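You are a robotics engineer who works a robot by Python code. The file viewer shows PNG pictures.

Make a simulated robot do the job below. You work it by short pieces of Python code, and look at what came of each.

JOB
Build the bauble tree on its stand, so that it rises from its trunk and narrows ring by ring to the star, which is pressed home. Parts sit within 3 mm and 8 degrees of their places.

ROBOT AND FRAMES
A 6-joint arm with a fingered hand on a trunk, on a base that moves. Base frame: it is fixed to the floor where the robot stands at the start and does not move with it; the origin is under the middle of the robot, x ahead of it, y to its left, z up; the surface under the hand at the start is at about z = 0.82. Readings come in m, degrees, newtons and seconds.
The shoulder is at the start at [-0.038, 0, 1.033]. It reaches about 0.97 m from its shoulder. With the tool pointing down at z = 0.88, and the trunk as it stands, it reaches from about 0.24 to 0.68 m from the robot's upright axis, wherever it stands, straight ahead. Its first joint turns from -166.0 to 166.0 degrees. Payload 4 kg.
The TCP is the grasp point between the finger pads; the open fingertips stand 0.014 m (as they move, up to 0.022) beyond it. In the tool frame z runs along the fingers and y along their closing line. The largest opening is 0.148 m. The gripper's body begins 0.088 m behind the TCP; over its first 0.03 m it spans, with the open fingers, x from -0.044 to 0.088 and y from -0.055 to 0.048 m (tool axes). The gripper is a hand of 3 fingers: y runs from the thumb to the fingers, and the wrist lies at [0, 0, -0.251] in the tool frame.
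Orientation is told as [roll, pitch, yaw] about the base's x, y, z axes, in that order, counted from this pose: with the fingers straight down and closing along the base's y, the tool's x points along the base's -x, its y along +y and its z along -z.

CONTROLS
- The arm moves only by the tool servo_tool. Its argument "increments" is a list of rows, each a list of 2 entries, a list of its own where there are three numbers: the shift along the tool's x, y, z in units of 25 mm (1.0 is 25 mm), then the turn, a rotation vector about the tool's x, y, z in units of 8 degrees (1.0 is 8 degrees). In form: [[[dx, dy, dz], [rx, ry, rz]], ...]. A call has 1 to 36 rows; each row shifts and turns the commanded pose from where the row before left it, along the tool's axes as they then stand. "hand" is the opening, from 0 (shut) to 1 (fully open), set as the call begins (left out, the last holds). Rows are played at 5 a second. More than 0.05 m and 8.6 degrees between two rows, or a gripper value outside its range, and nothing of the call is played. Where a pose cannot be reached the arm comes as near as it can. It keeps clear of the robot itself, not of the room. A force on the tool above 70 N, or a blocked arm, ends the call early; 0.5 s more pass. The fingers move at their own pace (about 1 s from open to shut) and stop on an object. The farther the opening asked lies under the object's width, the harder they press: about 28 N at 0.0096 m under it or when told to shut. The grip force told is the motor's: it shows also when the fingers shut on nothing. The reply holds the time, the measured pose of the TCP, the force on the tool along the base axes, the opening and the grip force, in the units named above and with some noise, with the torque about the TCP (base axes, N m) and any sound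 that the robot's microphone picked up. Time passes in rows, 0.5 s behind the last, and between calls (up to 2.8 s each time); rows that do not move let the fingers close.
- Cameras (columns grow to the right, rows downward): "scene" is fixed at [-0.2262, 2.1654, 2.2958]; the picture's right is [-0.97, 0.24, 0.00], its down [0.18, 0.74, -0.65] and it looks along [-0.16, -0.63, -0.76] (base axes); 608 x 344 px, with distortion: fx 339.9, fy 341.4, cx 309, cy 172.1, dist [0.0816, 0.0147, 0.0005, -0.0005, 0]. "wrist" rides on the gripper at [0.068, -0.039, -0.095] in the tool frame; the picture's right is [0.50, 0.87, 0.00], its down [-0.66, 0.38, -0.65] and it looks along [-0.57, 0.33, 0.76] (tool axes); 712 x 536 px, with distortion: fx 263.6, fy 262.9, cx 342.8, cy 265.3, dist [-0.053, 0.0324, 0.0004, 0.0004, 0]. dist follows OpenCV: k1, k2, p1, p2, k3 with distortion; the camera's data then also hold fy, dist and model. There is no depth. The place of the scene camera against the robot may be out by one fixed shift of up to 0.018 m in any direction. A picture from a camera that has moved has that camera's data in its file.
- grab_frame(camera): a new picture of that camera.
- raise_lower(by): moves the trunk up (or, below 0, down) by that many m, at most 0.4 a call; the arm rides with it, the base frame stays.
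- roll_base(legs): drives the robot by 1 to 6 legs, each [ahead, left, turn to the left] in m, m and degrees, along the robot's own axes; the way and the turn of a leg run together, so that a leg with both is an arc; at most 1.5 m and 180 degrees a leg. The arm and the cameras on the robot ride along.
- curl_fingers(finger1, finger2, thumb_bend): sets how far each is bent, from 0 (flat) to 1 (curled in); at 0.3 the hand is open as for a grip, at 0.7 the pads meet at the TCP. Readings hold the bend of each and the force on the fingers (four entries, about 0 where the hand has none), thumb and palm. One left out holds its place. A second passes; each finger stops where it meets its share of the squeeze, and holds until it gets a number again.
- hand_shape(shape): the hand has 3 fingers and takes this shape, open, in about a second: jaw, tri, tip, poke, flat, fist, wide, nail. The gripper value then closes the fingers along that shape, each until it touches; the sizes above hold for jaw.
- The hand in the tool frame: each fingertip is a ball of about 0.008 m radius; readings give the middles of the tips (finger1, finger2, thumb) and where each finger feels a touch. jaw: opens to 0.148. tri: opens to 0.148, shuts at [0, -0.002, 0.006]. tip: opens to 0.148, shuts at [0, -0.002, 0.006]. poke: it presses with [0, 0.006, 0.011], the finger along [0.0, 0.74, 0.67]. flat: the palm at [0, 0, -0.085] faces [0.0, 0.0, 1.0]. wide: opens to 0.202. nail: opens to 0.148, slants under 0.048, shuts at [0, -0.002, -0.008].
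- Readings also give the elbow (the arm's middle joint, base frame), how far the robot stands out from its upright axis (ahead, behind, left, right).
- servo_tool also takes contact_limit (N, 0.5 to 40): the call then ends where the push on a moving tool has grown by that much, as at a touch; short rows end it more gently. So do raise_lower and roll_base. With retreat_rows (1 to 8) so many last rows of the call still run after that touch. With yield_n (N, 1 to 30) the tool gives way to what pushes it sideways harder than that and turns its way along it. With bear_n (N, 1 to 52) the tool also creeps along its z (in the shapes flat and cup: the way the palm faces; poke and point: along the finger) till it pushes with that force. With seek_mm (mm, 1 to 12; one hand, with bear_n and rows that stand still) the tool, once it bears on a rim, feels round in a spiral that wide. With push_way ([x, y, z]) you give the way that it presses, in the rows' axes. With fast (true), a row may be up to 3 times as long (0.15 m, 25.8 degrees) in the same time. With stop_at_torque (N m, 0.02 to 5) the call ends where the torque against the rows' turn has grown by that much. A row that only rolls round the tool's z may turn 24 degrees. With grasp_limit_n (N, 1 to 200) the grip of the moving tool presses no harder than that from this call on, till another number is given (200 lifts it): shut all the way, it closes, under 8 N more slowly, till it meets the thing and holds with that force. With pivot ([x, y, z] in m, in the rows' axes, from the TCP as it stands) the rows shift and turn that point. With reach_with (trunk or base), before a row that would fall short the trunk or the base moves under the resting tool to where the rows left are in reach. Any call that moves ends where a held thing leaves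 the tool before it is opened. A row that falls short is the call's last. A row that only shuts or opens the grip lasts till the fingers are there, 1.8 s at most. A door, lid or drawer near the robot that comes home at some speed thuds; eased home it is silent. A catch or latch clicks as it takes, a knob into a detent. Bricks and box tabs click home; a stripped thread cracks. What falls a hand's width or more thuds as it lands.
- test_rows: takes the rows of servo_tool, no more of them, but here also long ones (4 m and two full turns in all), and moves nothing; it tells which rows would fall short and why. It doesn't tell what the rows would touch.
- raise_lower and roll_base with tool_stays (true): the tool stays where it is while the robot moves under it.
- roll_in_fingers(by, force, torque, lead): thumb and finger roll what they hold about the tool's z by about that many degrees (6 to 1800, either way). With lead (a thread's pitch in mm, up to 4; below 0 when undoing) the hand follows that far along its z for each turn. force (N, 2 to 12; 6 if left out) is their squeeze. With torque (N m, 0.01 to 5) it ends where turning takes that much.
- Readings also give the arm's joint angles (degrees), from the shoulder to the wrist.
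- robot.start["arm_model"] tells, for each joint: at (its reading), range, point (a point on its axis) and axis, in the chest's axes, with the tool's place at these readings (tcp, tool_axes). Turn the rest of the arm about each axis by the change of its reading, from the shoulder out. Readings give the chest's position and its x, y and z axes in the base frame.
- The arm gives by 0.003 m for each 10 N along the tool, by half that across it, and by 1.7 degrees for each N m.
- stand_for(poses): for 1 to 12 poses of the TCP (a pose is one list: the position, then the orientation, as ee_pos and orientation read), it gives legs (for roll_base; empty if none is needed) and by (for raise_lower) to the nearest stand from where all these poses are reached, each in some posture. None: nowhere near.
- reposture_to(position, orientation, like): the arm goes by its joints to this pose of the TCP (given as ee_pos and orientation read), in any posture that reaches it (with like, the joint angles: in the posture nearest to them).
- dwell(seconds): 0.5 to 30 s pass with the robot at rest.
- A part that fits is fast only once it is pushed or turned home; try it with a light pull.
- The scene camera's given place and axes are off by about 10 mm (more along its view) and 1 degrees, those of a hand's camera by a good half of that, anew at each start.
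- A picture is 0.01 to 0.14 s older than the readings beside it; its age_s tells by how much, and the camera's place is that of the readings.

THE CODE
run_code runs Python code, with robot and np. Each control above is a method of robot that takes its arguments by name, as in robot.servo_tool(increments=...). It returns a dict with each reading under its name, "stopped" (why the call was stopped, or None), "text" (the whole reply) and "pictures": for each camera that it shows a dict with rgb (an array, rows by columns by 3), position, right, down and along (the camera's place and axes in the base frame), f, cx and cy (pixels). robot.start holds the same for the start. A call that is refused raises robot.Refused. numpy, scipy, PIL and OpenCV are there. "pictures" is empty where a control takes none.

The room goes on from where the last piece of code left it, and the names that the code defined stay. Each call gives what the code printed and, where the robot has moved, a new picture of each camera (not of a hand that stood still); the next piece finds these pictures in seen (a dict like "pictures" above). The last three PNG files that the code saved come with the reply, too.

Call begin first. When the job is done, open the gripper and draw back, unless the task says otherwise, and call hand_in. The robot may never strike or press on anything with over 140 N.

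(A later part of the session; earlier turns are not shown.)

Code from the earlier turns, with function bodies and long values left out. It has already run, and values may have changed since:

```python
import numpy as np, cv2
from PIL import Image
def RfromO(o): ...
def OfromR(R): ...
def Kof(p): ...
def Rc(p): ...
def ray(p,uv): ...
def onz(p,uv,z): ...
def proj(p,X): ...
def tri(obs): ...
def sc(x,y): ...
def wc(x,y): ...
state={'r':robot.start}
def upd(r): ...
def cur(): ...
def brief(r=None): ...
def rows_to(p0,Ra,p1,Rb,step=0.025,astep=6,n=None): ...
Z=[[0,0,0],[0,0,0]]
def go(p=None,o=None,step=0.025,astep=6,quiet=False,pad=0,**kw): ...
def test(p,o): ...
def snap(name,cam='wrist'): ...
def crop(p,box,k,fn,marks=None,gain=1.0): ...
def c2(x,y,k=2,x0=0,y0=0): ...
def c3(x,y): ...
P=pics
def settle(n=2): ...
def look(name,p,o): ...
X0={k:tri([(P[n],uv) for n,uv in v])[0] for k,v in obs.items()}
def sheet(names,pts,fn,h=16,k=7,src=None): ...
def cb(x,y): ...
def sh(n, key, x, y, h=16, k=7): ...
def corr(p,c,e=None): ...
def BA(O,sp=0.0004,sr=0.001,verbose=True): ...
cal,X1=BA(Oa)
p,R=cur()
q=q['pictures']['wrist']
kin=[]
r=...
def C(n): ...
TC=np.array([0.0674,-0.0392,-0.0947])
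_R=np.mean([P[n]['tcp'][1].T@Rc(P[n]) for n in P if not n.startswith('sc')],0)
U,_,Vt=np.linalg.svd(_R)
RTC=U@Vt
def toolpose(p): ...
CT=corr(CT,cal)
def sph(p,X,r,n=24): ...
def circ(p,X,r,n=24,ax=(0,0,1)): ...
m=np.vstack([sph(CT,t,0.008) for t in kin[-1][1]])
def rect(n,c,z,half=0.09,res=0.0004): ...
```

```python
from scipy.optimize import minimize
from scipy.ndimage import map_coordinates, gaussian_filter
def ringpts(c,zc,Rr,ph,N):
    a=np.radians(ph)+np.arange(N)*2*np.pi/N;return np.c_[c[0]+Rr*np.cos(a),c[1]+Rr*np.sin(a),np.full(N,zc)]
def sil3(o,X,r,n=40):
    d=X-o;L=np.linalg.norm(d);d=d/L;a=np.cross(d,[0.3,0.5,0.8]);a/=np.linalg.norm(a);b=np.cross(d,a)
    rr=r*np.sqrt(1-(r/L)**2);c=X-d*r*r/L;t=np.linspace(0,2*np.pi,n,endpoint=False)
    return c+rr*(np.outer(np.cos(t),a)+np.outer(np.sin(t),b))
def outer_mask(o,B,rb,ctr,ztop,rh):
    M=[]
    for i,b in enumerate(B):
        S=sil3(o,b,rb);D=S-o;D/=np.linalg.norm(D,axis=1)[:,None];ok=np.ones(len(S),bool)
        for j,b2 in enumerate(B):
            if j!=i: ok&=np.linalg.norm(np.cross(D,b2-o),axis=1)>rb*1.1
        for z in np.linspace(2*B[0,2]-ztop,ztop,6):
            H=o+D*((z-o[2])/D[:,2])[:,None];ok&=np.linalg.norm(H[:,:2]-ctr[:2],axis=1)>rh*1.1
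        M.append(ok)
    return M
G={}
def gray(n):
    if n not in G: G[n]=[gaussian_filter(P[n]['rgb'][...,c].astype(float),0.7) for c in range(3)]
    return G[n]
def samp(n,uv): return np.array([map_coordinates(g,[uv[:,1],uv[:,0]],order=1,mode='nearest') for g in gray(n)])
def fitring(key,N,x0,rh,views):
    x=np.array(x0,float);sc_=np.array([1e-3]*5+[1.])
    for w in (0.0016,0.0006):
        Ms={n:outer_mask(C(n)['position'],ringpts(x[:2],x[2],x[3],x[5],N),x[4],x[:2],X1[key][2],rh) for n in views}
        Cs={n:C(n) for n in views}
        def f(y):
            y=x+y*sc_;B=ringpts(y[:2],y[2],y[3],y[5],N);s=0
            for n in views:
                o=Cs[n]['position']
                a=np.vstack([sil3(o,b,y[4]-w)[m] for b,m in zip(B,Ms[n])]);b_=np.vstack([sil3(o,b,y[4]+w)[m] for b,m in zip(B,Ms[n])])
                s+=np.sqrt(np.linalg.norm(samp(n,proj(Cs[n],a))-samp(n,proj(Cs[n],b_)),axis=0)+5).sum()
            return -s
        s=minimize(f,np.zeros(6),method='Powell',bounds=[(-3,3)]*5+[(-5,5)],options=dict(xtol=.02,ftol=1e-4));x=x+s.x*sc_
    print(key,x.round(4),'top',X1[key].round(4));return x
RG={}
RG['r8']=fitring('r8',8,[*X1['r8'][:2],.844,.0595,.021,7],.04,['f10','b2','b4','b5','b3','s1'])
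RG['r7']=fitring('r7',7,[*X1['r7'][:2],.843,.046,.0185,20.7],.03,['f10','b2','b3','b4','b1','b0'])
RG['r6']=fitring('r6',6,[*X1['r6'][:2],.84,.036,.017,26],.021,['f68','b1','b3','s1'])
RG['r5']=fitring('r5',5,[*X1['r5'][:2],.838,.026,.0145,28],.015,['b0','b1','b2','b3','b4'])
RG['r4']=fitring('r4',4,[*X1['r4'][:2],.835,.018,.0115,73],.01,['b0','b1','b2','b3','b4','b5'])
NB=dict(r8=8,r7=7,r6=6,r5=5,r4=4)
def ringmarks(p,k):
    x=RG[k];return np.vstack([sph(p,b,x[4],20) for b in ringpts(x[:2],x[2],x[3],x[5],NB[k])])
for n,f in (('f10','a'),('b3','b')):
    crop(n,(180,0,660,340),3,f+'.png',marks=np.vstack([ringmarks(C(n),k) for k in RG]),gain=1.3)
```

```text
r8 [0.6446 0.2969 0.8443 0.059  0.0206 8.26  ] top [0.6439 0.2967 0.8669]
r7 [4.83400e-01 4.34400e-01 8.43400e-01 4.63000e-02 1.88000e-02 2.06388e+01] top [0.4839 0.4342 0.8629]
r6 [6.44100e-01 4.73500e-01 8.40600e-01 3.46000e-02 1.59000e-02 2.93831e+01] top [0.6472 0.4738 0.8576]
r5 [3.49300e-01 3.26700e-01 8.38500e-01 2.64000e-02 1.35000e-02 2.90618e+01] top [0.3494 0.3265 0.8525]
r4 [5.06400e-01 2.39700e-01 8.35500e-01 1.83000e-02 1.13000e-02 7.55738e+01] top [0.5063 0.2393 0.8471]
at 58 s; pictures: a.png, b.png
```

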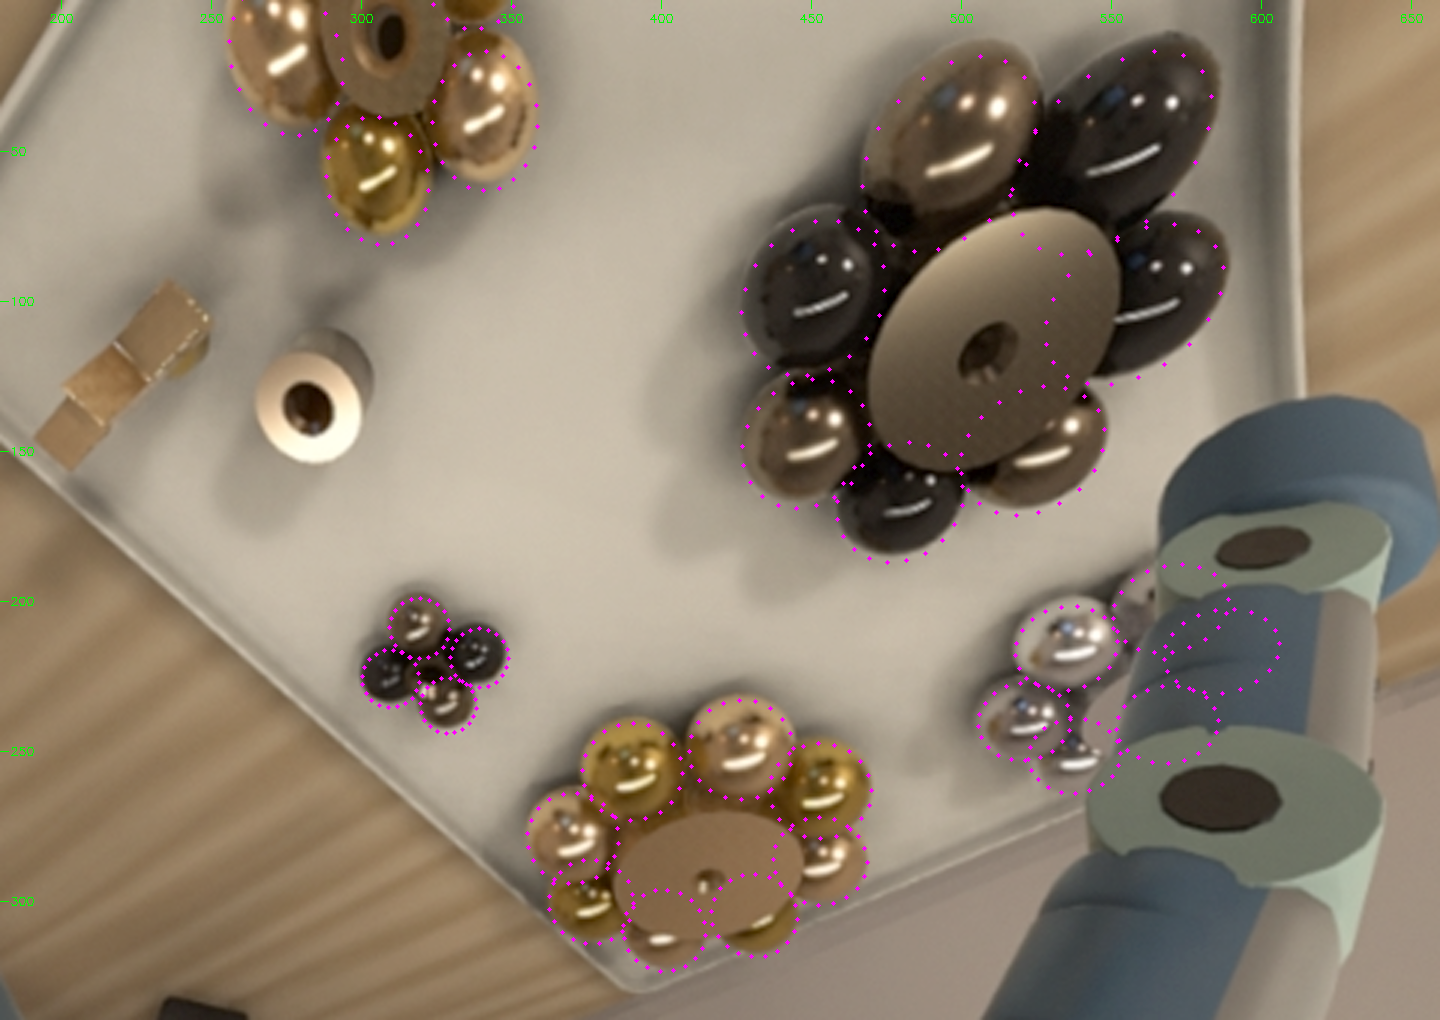

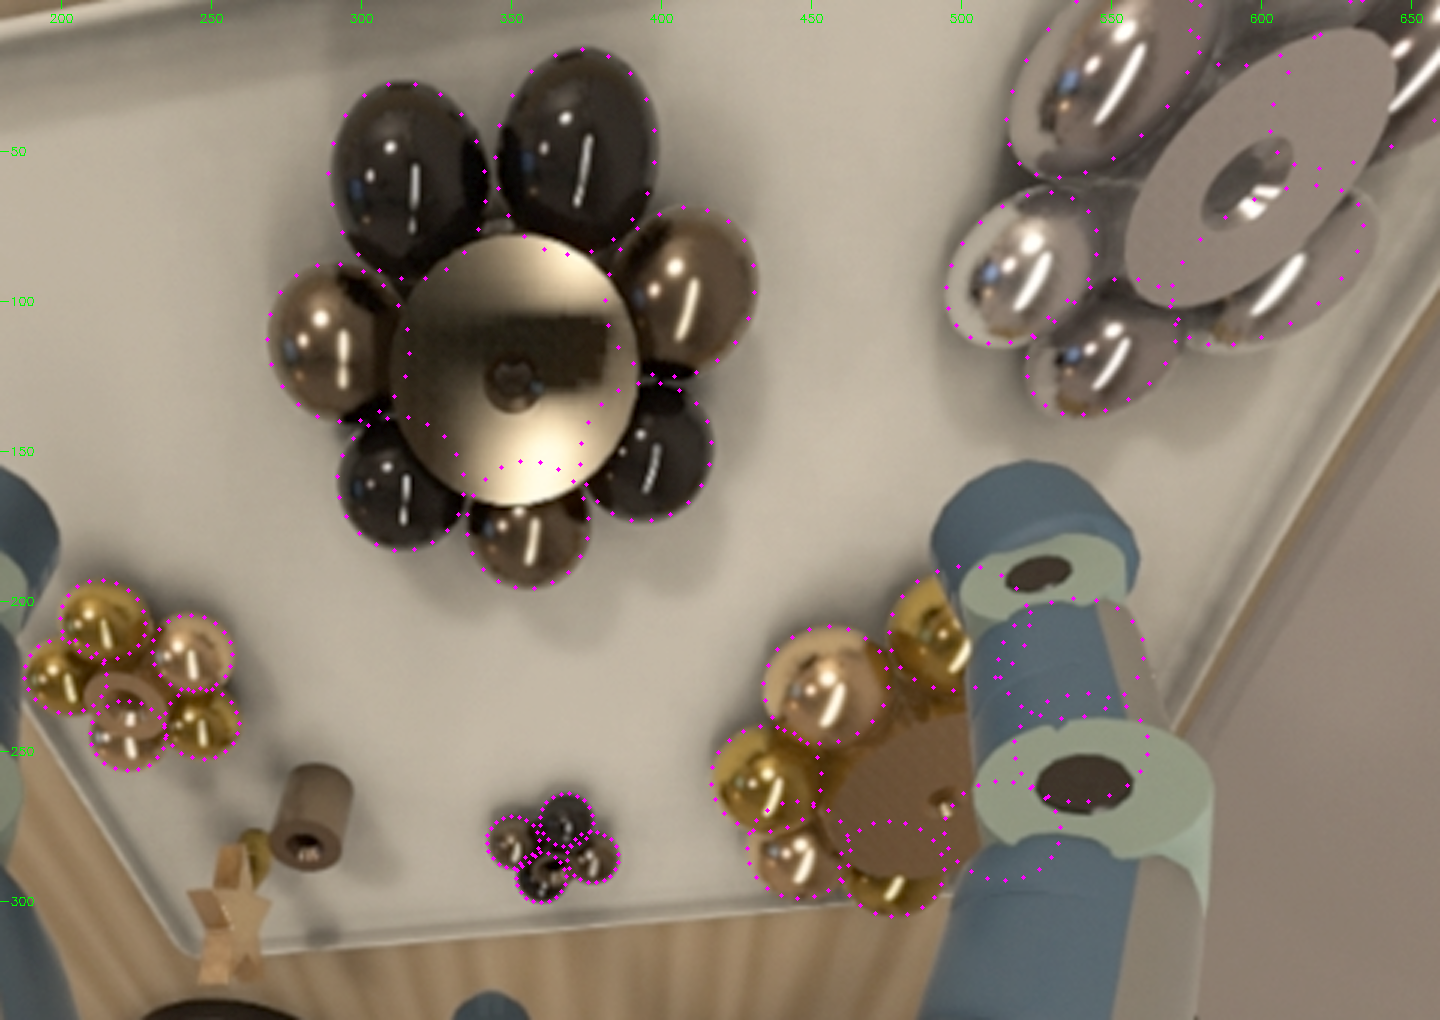

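```python
for n in ('f10','f50','f68'):
    p,R=P[n]['tcp'];print(n,((R.T@(P[n]['position']-p))*1000).round(1),(R.T@Rc(P[n]))[:,2].round(4))
u1=np.array([.866,.5,0]);n1=np.array([.5,-.866,0])
def onplane(p,uv,n,d):
    r=ray(p,uv);o=p['position'];return o+r*(d-o@n)/(r@n)
for nm,uvs in dict(b68=[c2(672,405,1.5),c2(590,354,1.5)],b50=[c2(786,390,1.5),c2(697,315,1.5)],b30=[c2(1083,522),c2(1052,382)],b10=[c2(880,399,1.5),c2(901,273,1.5)]).items():
    print(nm,[(round(X@u1,4),round(X[2],4)) for X in [onplane(CT,uv,n1,0.009) for uv in uvs]])
a=crop('b0',(205,130,305,230),7,None,gain=1.3);b=crop('b5',(370,225,470,325),7,None,gain=1.3);c=crop('b1',(345,95,445,195),7,None,gain=1.3);d=crop('b3',(215,245,315,345),7,None,gain=1.3)
Image.fromarray(np.vstack([np.hstack([a,b]),np.hstack([c,d])])).save('a.png')
```

```text
f10 [ 67.  -40.1 -93.7] [-0.5667  0.3277  0.756 ]
f50 [ 67.  -40.1 -93.7] [-0.5667  0.3277  0.756 ]
f68 [ 67.  -40.1 -93.7] [-0.5667  0.3277  0.756 ]
b68 [(np.float64(0.0438), np.float64(-0.0391)), (np.float64(0.029), np.float64(-0.0093))]
b50 [(np.float64(0.0637), np.float64(-0.0457)), (np.float64(0.0582), np.float64(-0.0124))]
b30 [(np.float64(0.067), np.float64(-0.048)), (np.float64(0.0783), np.float64(-0.0163))]
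b10 [(np.float64(0.074), np.float64(-0.054)), (np.float64(0.0938), np.float64(-0.0266))]
at 58 s; pictures: a.png
```

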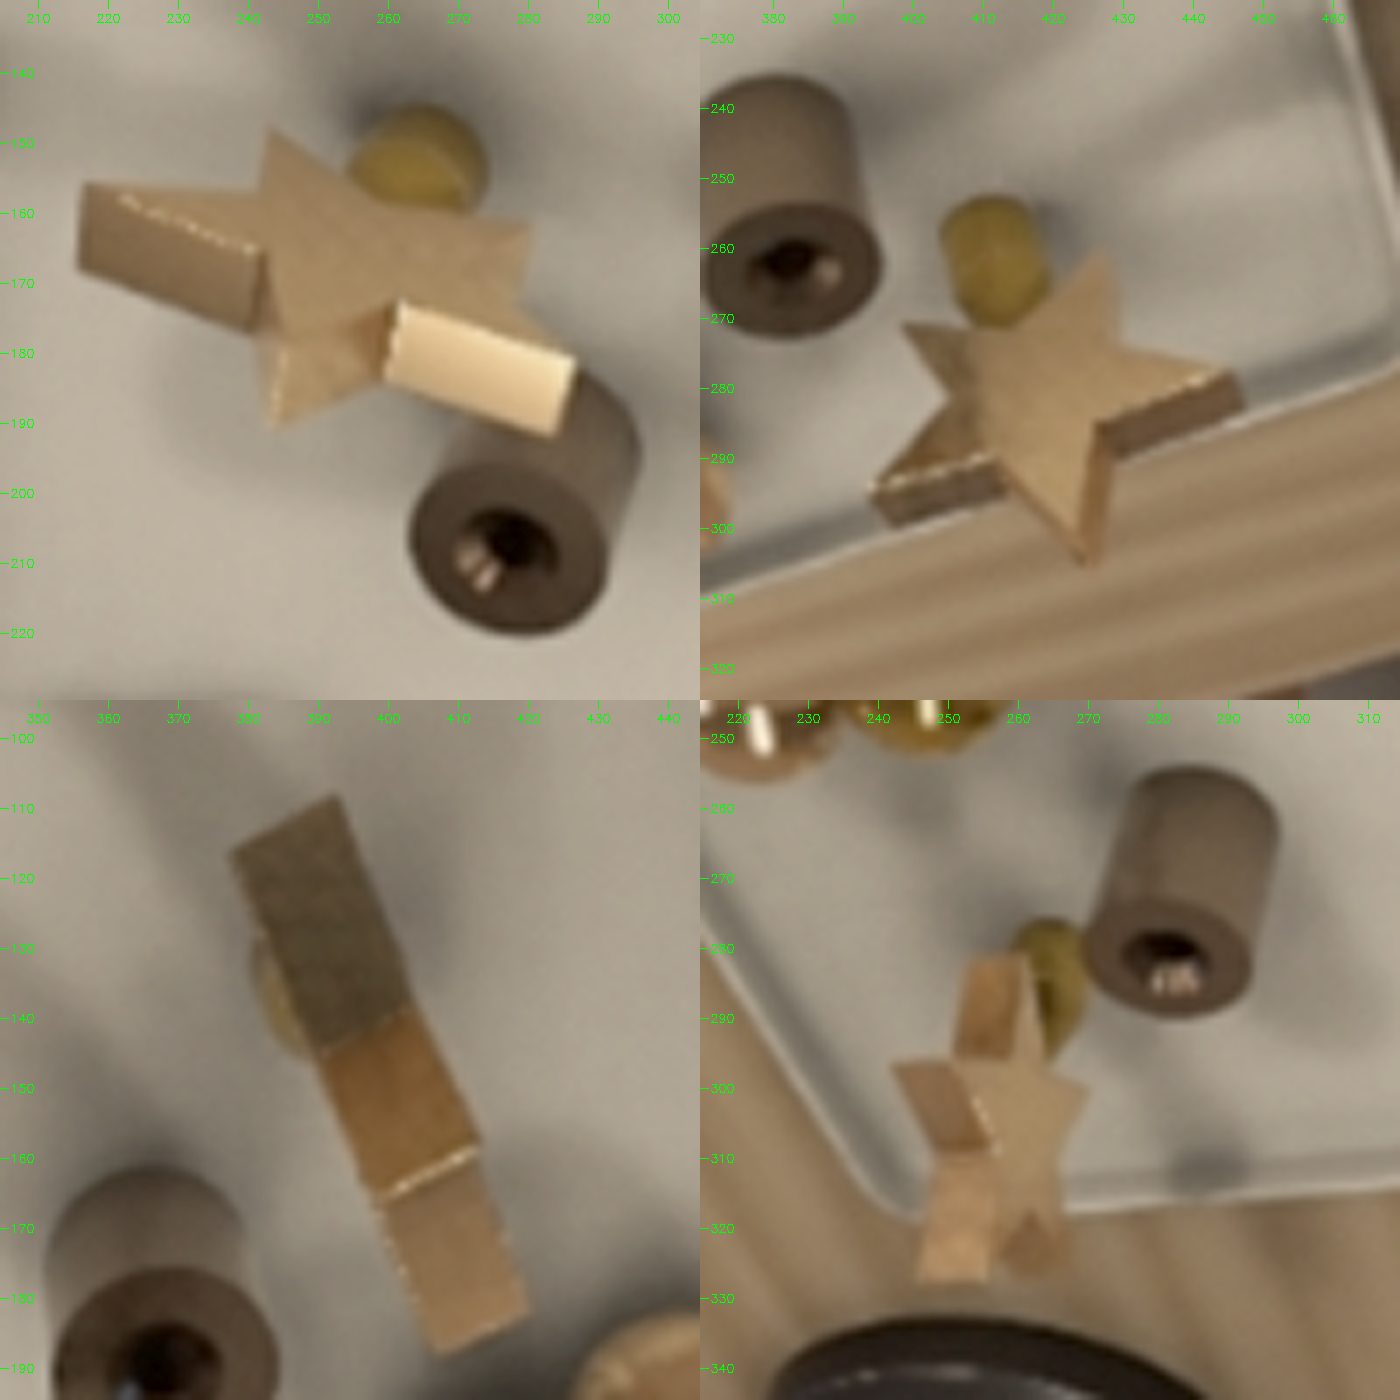

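```python
qa=lambda x,y:c2(x,y,7,205,130);qb=lambda x,y:c2(x-700,y,7,370,225);qc=lambda x,y:c2(x,y-700,7,345,95);qd=lambda x,y:c2(x-700,y-700,7,215,245)
SP={}
for k,v in dict(Am=[('b0',qa(85,184)),('b1',qc(335,793)),('b5',qb(1246,408))],Ap=[('b0',qa(78,268)),('b1',qc(231,851)),('b5',qb(1230,371))],
  Bm=[('b0',qa(575,358)),('b1',qc(532,1313)),('b5',qb(888,526)),('b3',qd(892,1063))],Bp=[('b0',qa(556,437)),('b1',qc(442,1355)),('b5',qb(868,487)),('b3',qd(955,1060))],
  Tp=[('b1',qc(384,1196)),('b5',qb(1087,563)),('b3',qd(988,1280))],Tm=[('b1',qc(480,1148)),('b3',qd(920,1280))]).items():
    X,e=tri([(C(n),uv) for n,uv in v]);SP[k]=X;print(k,X.round(4),e)
starc=(SP['Am']+SP['Ap']+SP['Bm']+SP['Bp'])/4;d=SP['Bm']+SP['Bp']-SP['Am']-SP['Ap'];staraz=np.degrees(np.arctan2(d[1],d[0]));print(starc,staraz,np.linalg.norm(d)/2)
FD=[np.array([.866,.5,0]),np.array([-.866,.5,0]),np.array([0,-1.,0])]
def rho(b): return np.interp(b,[.1,.2,.3,.7],[.105,.0945,.082,.0085])
def bend(r): return float(np.interp(-r,[-.105,-.0945,-.082,-.0085],[.1,.2,.3,.7]))
def finger(i,b):
    B=[.1,.3,.5,.68]
    J=[(.035,-.092),(np.interp(b,B,[.074,.067,.0637,.0438]),np.interp(b,B,[-.054,-.048,-.0457,-.0391])),(np.interp(b,B,[.0938,.0783,.0582,.029]),np.interp(b,B,[-.0266,-.0163,-.0124,-.0093])),(rho(b),np.interp(b,[.1,.2,.3],[-.007,0,.006]))]
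    J=[FD[i]*r+np.array([0,0,z]) for r,z in J];out=[]
    for a,c,r0,r1 in zip(J[:-1],J[1:],[.013,.012,.011],[.012,.011,.009]):
        for t in np.linspace(0,1,8): out.append((a+(c-a)*t,r0+(r1-r0)*t))
    return out
def handballs(bs):
    H={f'f{i+1}':finger(i,b) for i,b in enumerate(bs)}
    H['cam']=[(np.array([.072,-.042,-.104]),.024),(np.array([.055,-.03,-.125]),.015)]
    H['palm']=[(np.array([.035*np.cos(a),.035*np.sin(a),z]),.015) for a in np.arange(0,6.28,.3) for z in(-.1,-.12,-.14,-.16,-.18,-.2)]
    return H
def obstacles(keys):
    Ob={}
    for k in keys:
        if k in RG: x=RG[k];Ob[k]=[(b,x[4]) for b in ringpts(x[:2],x[2],x[3],x[5],NB[k])]+[(np.r_[x[:2],x[2]],x[4])]
        if k=='trunk': Ob[k]=[(np.r_[X1[k][:2],z],.015) for z in(.83,.84,.85)]
        if k=='star':
            u=np.array([np.cos(np.radians(staraz)),np.sin(np.radians(staraz)),0]);c=starc-np.array([0,0,.0095])
            Ob[k]=[(c+t*(u*np.cos(a)+np.array([0,0,np.sin(a)])),.007) for a in np.radians(18+72*np.arange(5)) for t in np.linspace(0,.028,5)]+[(np.r_[c[:2],z],.009) for z in(.83,.84,.85)]
    return Ob
def clear(p,R,bs,keys,floor=.8235):
    H=handballs(bs);Ob=obstacles(keys);out={}
    for h,v in H.items():
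        A=np.array([p+R@a for a,_ in v]);ra=np.array([r for _,r in v]);out[h,'floor']=(A[:,2]-ra).min()-floor
        for k,w in Ob.items():
            B=np.array([a for a,_ in w]);rb=np.array([r for _,r in w])
            out[h,k]=(np.linalg.norm(A[:,None]-B[None],axis=2)-ra[:,None]-rb[None]).min()
    return [(k,round(1000*float(v),1)) for k,v in sorted(out.items(),key=lambda t:t[1])[:6]]
for yaw in (-180,-170,-160,-150,-140):
    R=RfromO([0,-35,yaw]);g=np.array([0,-.0215,.006]);p=np.r_[X1['trunk'][:2],.845]-R@g
    print(yaw,p.round(4),clear(p,R,(.69,.69,.47),['star','r5','r4','r7','r8']))
```

```text
Am [0.3705 0.2    0.8785] [array([ 0.8, -0.3]), array([-1.3, -0.2]), array([0.2, 0.5])]
Ap [0.381  0.2017 0.8793] [array([ 0.5, -0.2]), array([-0.7,  0.1]), array([0.3, 0.2])]
Bm [0.362  0.2593 0.8786] [array([ 0.3, -0. ]), array([-1.8, -0.3]), array([0.3, 0.8]), array([-0.5, -0.4])]
Bp [0.3729 0.2607 0.879 ] [array([-0.2, -0.4]), array([-1.9, -0.2]), array([-0. ,  0.9]), array([-0.5, -0.5])]
Tp [0.3764 0.2308 0.9031] [array([-1.2,  0.6]), array([-0.6, -1.6]), array([-1.9,  1.1])]
Tm [0.366  0.2298 0.9012] [array([-0.6,  0. ]), array([-0.4,  0. ])]
[0.37161364 0.23043148 0.87882812] 98.01610267291296 0.05973910502420193
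-180 [0.4079 0.2411 0.8499] [(('f2', 'star'), 2.3), (('f1', 'floor'), 7.4), (('f3', 'floor'), 12.5), (('f3', 'r5'), 17.6), (('f2', 'floor'), 17.6), (('f1', 'r4'), 21.2)]
-170 [0.4116 0.242  0.8499] [(('f1', 'floor'), 7.4), (('f2', 'star'), 8.6), (('f1', 'r4'), 12.0), (('f3', 'floor'), 12.5), (('f3', 'r5'), 13.3), (('f2', 'floor'), 17.6)]
-160 [0.415  0.2436 0.8499] [(('f1', 'r4'), 6.2), (('f1', 'floor'), 7.4), (('f3', 'r5'), 9.9), (('f3', 'floor'), 12.5), (('f2', 'star'), 15.1), (('f2', 'floor'), 17.6)]
-150 [0.4182 0.2457 0.8499] [(('f1', 'r4'), 6.1), (('f3', 'r5'), 6.9), (('f1', 'floor'), 7.4), (('f3', 'floor'), 12.5), (('f2', 'floor'), 17.6), (('f2', 'star'), 21.7)]
-140 [0.4209 0.2484 0.8499] [(('f3', 'r5'), 4.4), (('f1', 'floor'), 7.4), (('f1', 'r4'), 10.6), (('f3', 'floor'), 12.5), (('cam', 'r7'), 16.9), (('f2', 'floor'), 17.6)]
at 58 s; pictures: none, as the robot has not moved
```

```python
upd(robot.servo_tool(increments=[Z]*4,hand=1.0))
go([0.36,0.26,1.12],[0,0,-60],quiet=True)
look('t1',[0.31,0.07,1.12],[0,0,-60])
look('t2',[0.34,0.06,1.12],[0,0,-150])
look('t3',[0.29,0.04,1.12],[0,0,10])
look('t4',[0.32,0.045,1.10],[0,-35,-60])
ims=[crop(n,(200,0,500,330),2,None,marks=np.array([proj(C(n),X1['tip']),proj(C(n),X1['foot'])]),gain=1.3) for n in('t1','t2','t3','t4')]
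Image.fromarray(np.vstack([np.hstack(ims[:2]),np.hstack(ims[2:])])).save('a.png')
X0.update(X1)
sheet(['t1','t2','t3','t4'],['tip','foot'],'b.png',src=lambda n,k:proj(C(n),X1[k]),h=20,k=8)
```

```text
t1 [0.3102, 0.0686, 1.1197] [-0.4, 0.3, -60.4] [52.5, 7.3, 0.0, 105.2, 6.0, 63.6, -76.8]
t2 [0.3406, 0.0607, 1.12] [0.1, 0.0, -150.0] [50.6, 10.9, 0.0, 99.9, 6.0, 64.8, 14.9]
t3 [0.2896, 0.0393, 1.1218] [0.0, -0.2, 10.5] [57.5, 8.2, 0.0, 104.4, 6.8, 63.6, -153.0]
t4 [0.3217, 0.0463, 1.0995] [-0.1, -35.0, -60.1] [45.9, -4.0, 0.0, 131.1, -29.0, 17.6, -40.8]
at 76 s; pictures: scene, wrist, a.png, b.png
```

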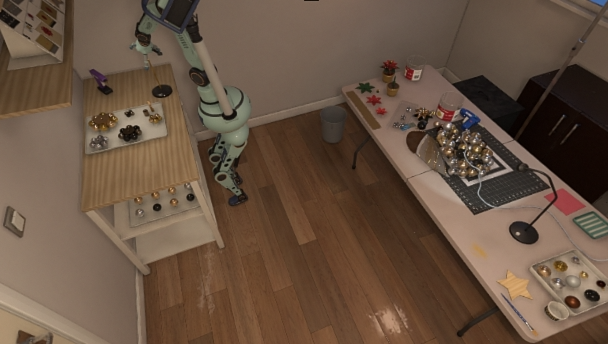

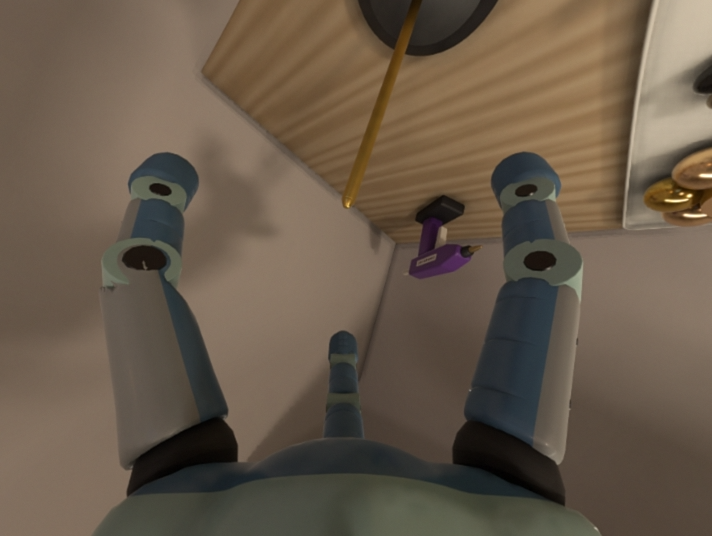

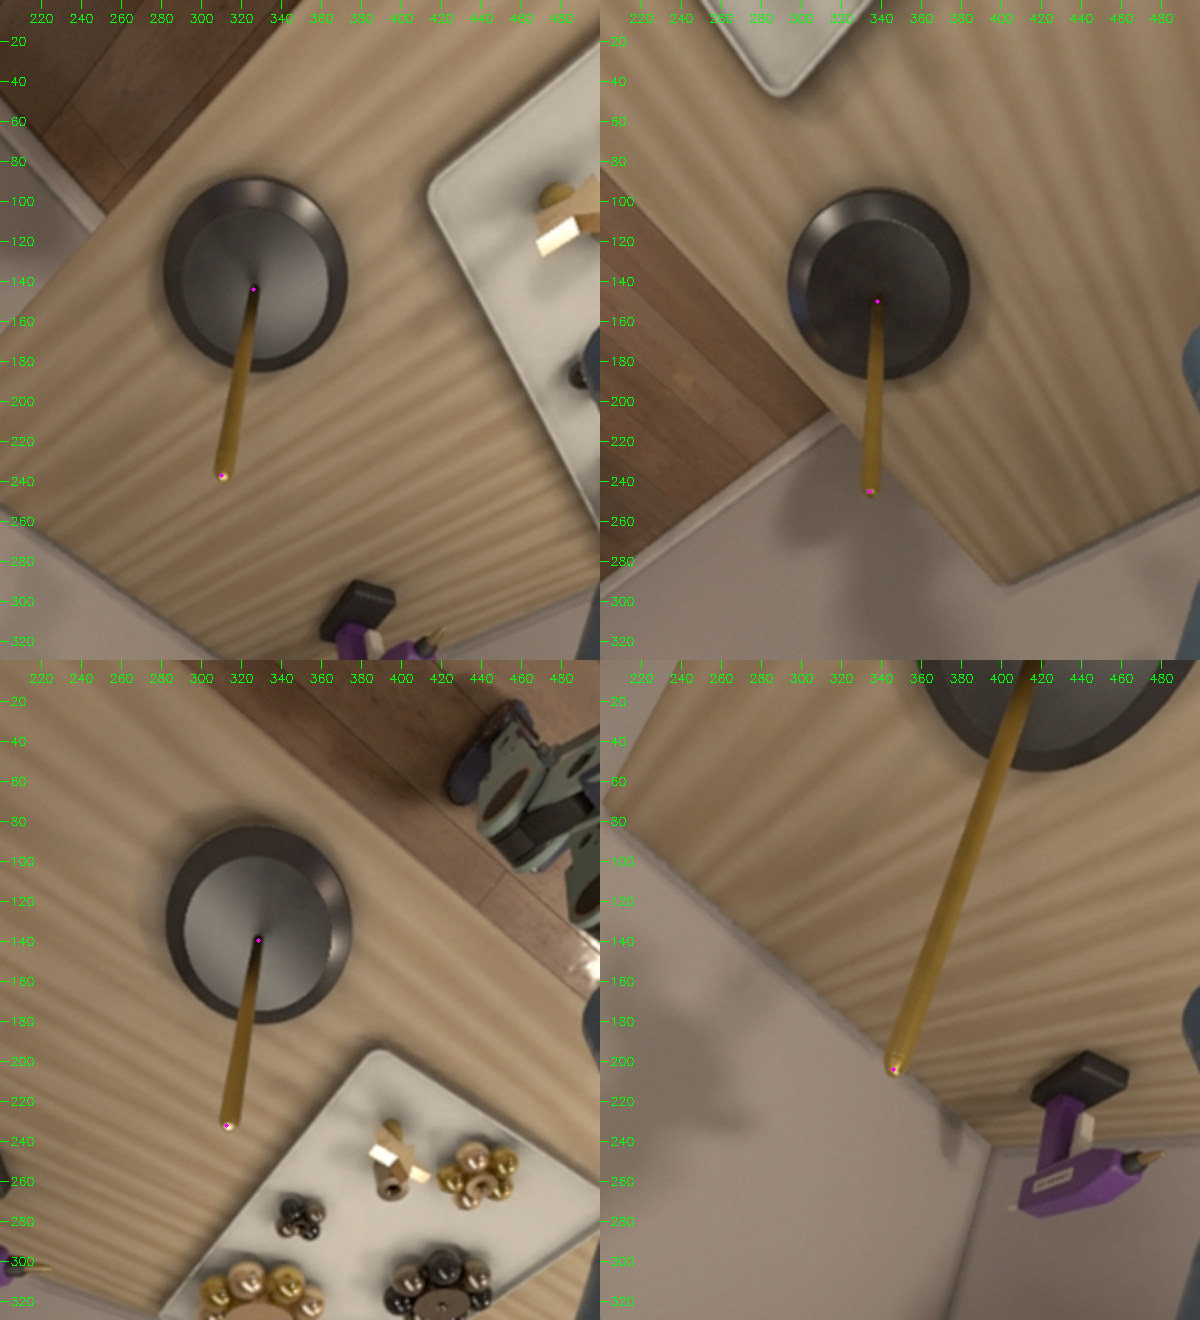

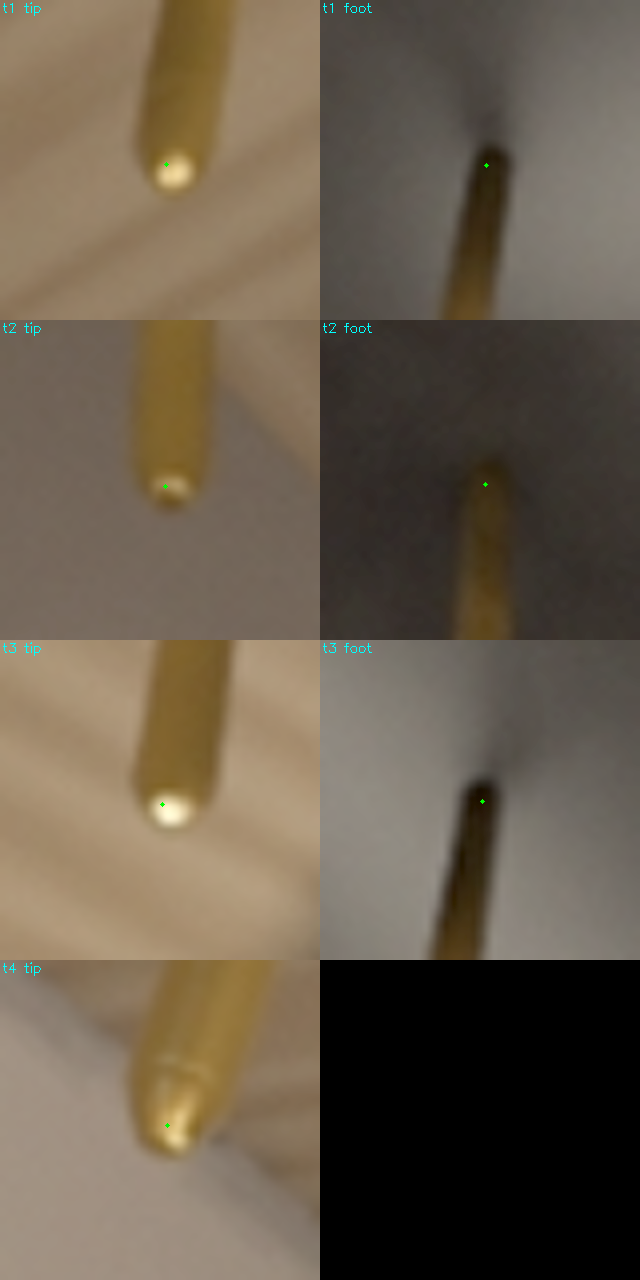

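```python
ROD=np.array([0.3196,0.0353]);ZTIP=1.066
go([0.36,0.16,1.12],[0,0,-60],quiet=True)
go([0.42,0.245,1.03],[0,0,-162],quiet=True)
OT=[0,-35,-162];RT=RfromO(OT)
r=upd(robot.curl_fingers(finger1=.69,finger2=.69,thumb_bend=.47));print(r['bend'],r['fingertips'],r['finger forces'])
gT=np.array([0,-.0215,.006]);pT=np.r_[X1['trunk'][:2],.845]-RT@gT
look('g1',pT+[0,0,0.085],OT)
print(test(pT,OT));print(clear(pT,RT,(.69,.69,.47),['star','r5','r4','r7','r8']))
def cyl(p,c,z0,z1,r): return np.vstack([circ(p,np.r_[c[:2],z0],r),circ(p,np.r_[c[:2],z1],r),circ(p,np.r_[c[:2],z1],.0075,12)])
crop('g1',(200,30,520,350),4,'a.png',marks=cyl(C('g1'),X1['trunk'],.8235,.8578,.0147),gain=1.3)
```

```text
[0.61, 0.61, 0.47] [[0.0196, 0.0113, 0.0086], [-0.0184, 0.0117, 0.0099], [-0.001, -0.0555, 0.0074]] [0.0, 0.1, 0.0, 0.0, 0.0, 0.1]
g1 [0.4146, 0.2431, 0.9348] [-0.4, -34.9, -161.6] [15.1, 40.7, 0.0, 87.8, -12.8, 77.1, 70.4]
every row is in reach
fingertips at the last pose, as now bent (base frame): [[0.42, 0.241, 0.841], [0.406, 0.237, 0.851], [0.396, 0.291, 0.846]]
[(('f1', 'r4'), 6.9), (('f1', 'floor'), 7.4), (('f3', 'r5'), 10.6), (('f3', 'floor'), 12.5), (('f2', 'star'), 13.8), (('f2', 'floor'), 17.6)]
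at 85 s; pictures: scene, wrist, a.png
```

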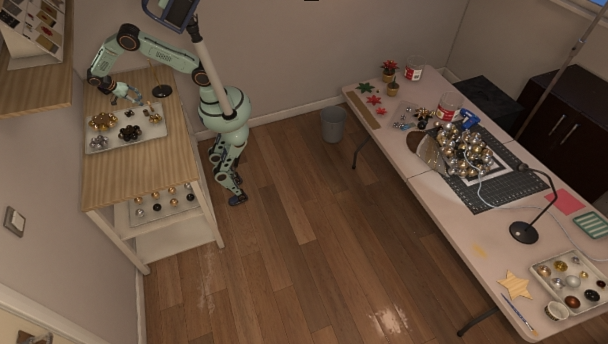

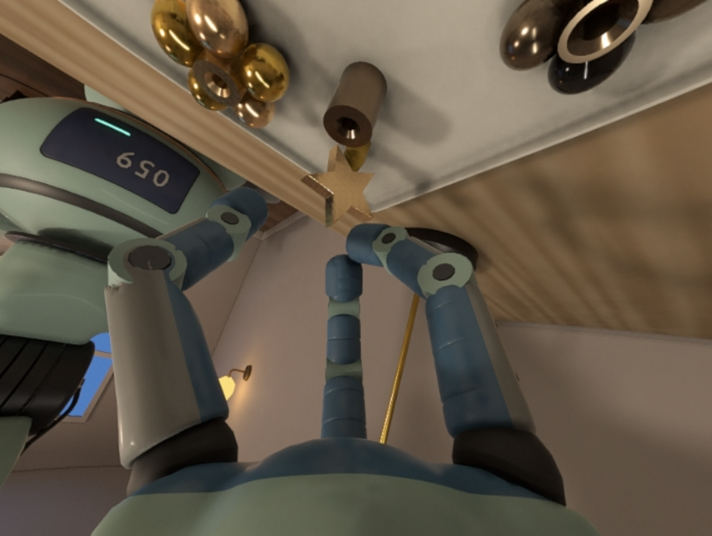

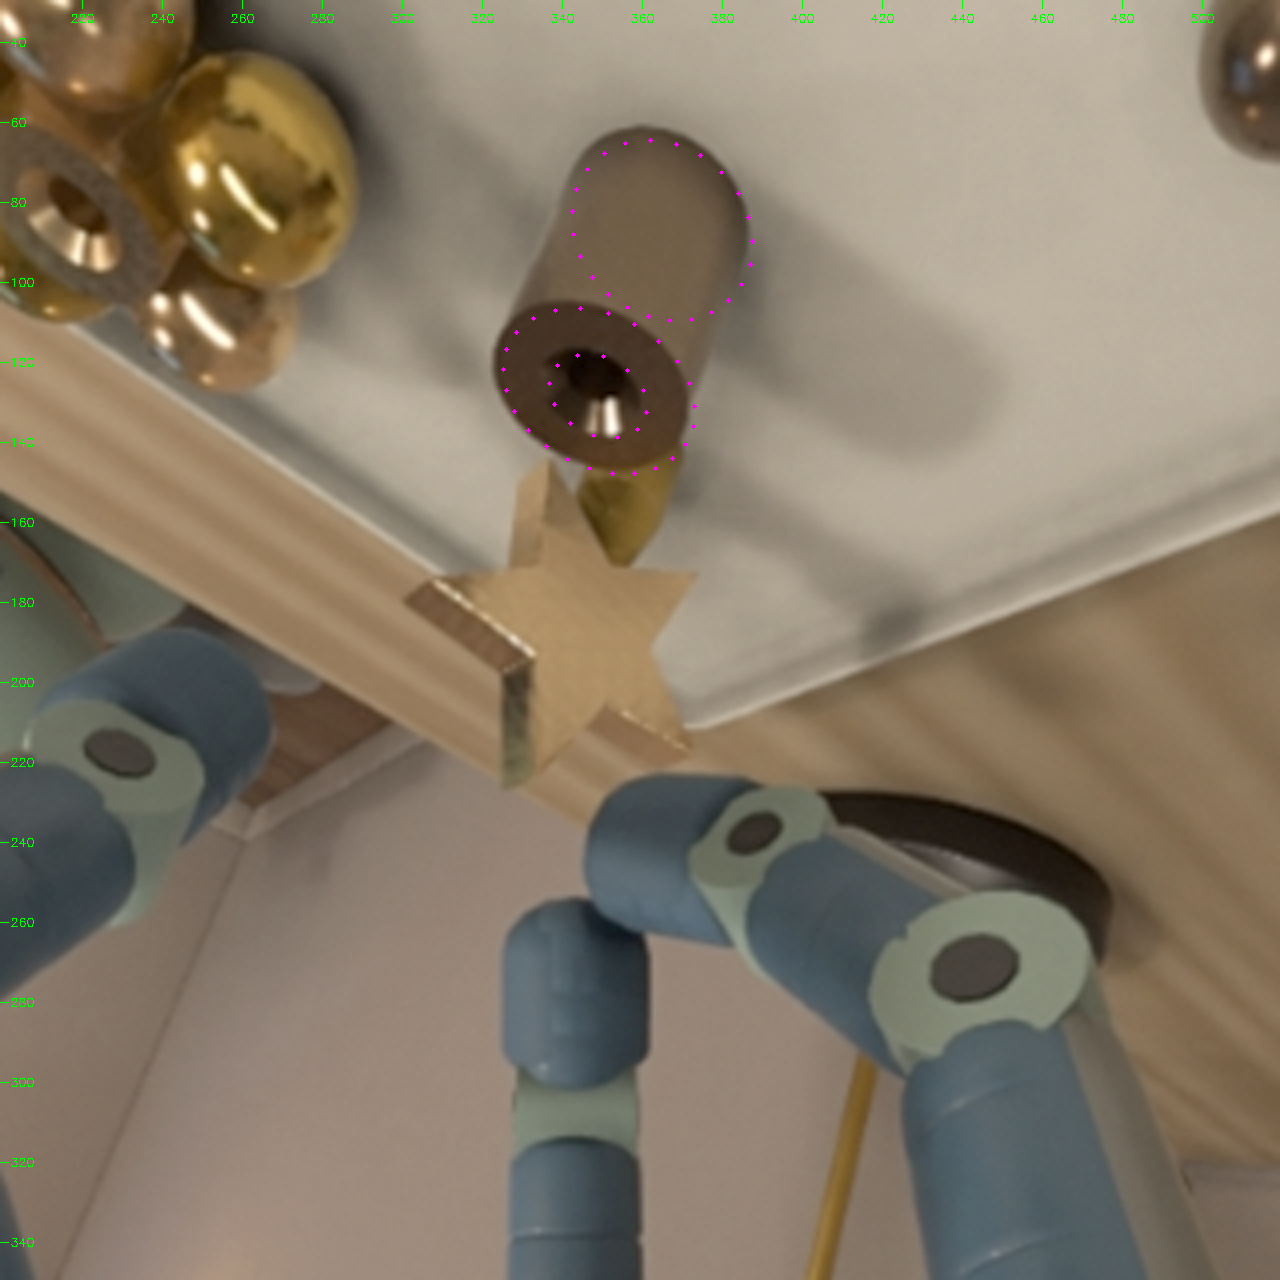

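```python
r=go(pT+[0,0,0.035],OT,step=.012,contact_limit=4,pad=1);snap('g2')
print(r['fingertips'],r['bend'])
if not r['stopped']:
    r=go(pT,OT,step=.005,contact_limit=3,pad=2);snap('g3');print(r['fingertips'],r['finger forces'])
crop('g3',(200,130,460,350),5,'a.png',marks=cyl(C('g3'),X1['trunk'],.8235,.8578,.0147),gain=1.3)
```

```text
t 87.7 pos [0.4147, 0.2436, 0.8858] ori [0.0, -35.0, -162.0] F [-0.3, -0.6, -0.1] T [0.0, -0.01, 0.0] open 0.0408 gf 0.1 stop None
[[0.0089, 0.0053, 0.007], [-0.0088, 0.0045, 0.0054], [0.0002, -0.0493, 0.0056]] [0.69, 0.69, 0.47]
t 89.9 pos [0.414, 0.2436, 0.8501] ori [0.0, -35.0, -162.0] F [0.5, 1.0, 0.5] T [0.0, 0.0, -0.01] open 0.0408 gf 0.1 stop None
[[0.0089, 0.0053, 0.007], [-0.0088, 0.0045, 0.0054], [0.0002, -0.0493, 0.0056]] [0.0, 0.0, 0.1, 0.0, 0.0, 0.0]
at 90 s; pictures: scene, wrist, a.png
```

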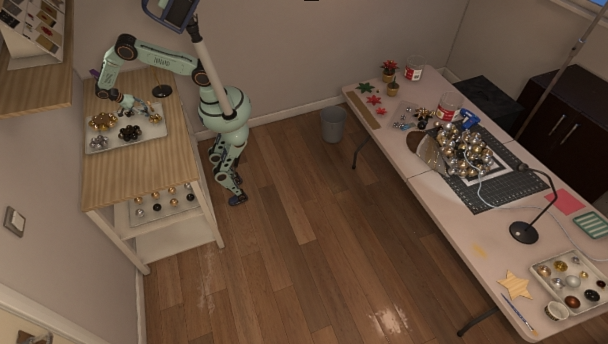

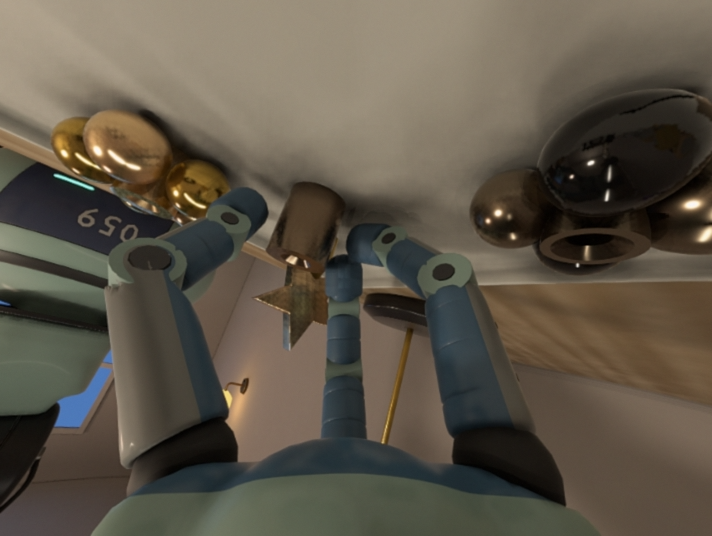

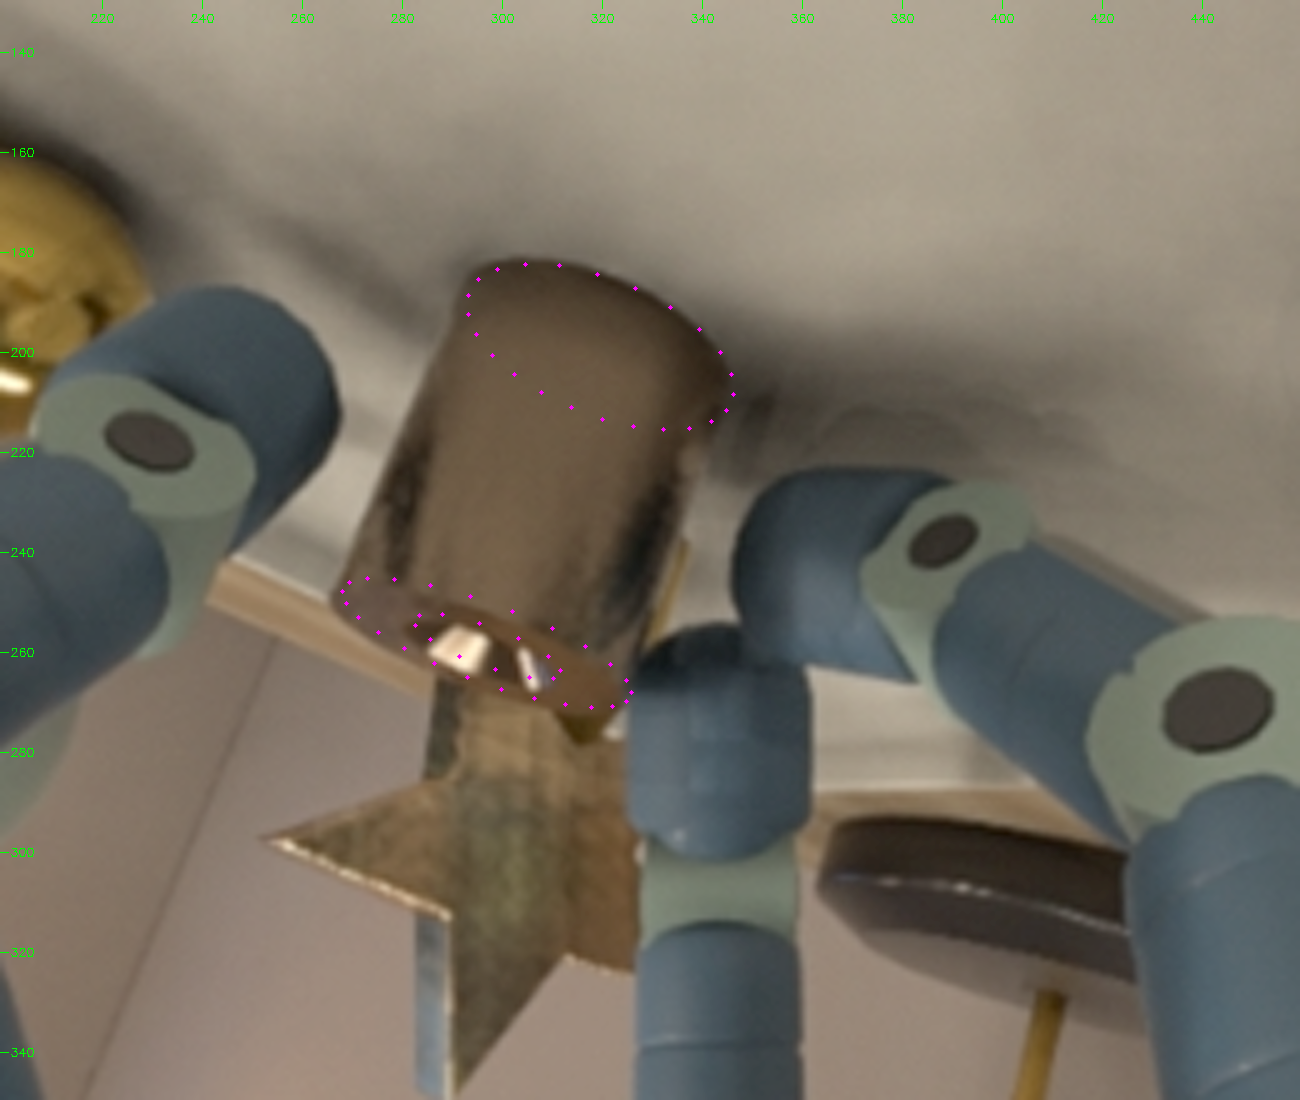

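```python
def fing(r=None):
    r=r or state['r'];print('bend',r['bend'],'tips',r['fingertips'],'ff',r['finger forces'],'gf',r['gripper_force'],{k:v for k,v in r.items() if 'touch' in k or 'sound' in k})
p,R=cur()
r=go(p+RT@np.array([0,-.0035,0])+[0,0,-.0015],OT,step=.002,pad=1,grasp_limit_n=8);fing()
for b in (.51,.53,.55):
    r=upd(robot.curl_fingers(thumb_bend=b));fing()
print(r['text']);snap('g4')
crop('g4',(200,130,460,350),5,'a.png',marks=cyl(C('g4'),X1['trunk'],.8235,.8578,.0147),gain=1.3)
```

```text
t 90.6 pos [0.4132, 0.2471, 0.8485] ori [0.0, -35.0, -162.0] F [-0.1, 0.0, 0.2] T [-0.01, 0.03, 0.0] open 0.0408 gf 0.1 stop None
bend [0.69, 0.69, 0.47] tips [[0.0089, 0.0053, 0.007], [-0.0088, 0.0045, 0.0054], [0.0002, -0.0493, 0.0056]] ff [0.0, 0.0, 0.0, 0.0, 0.0, 0.0] gf 0.1 {}
bend [0.69, 0.69, 0.51] tips [[0.0089, 0.0053, 0.007], [-0.0088, 0.0045, 0.0054], [-0.0003, -0.0431, 0.0064]] ff [0.0, 0.0, 0.0, 0.0, 0.0, 0.1] gf 0.1 {}
bend [0.69, 0.69, 0.53] tips [[0.0089, 0.0053, 0.007], [-0.0088, 0.0045, 0.0054], [-0.0002, -0.04, 0.0064]] ff [0.1, 0.0, 0.0, 0.0, 0.0, 0.0] gf 0.1 {}
bend [0.69, 0.68, 0.56] tips [[0.0078, 0.0061, 0.0066], [-0.0085, 0.0055, 0.0075], [-0.0004, -0.0338, 0.0057]] ff [2.5, 1.5, 0.1, 0.0, 3.4, 0.1] gf 3.8 {'touch': [[0.0063, 0.0, 0.0084], [-0.0057, -0.0001, 0.0051], [0.0014, -0.0274, 0.0054]]}
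time_s: 93.7
ee_pos: [0.4133, 0.247, 0.8488]
orientation: [0.0, -35.0, -162.0]
force: [0.3, -0.8, 1.3]
mean force: [0.08, 0.09, 0.35]
ft_torque: [-0.04, -0.02, 0.01]
opening: 0.0261
gripper_force: 3.8
shape: fingers
bend: [0.69, 0.68, 0.56]
finger forces: [2.5, 1.5, 0.1, 0.0, 3.4, 0.1]
fingertips: [[0.0078, 0.0061, 0.0066], [-0.0085, 0.0055, 0.0075], [-0.0004, -0.0338, 0.0057]]
touch: [[0.0063, 0.0, 0.0084], [-0.0057, -0.0001, 0.0051], [0.0014, -0.0274, 0.0054]]
joint angles: [14.5, 50.0, 0.0, 86.6, -13.1, 69.5, 73.2]
elbow: [0.3158, 0.3266, 1.3106]
trunk travel left (down, up): [-0.284, 0.033]
robot x, y, heading: [0.0094, 0.3615, 7.9]
stands out: [0.587, 0.271, 0.348, 0.26]
chest position: [-0.0457, 0.3559, 1.1379]
chest axes: [[0.9833, 0.1349, -0.1223], [-0.1359, 0.9907, 0.0], [0.1212, 0.0166, 0.9925]]
at 94 s; pictures: scene, wrist, a.png
```

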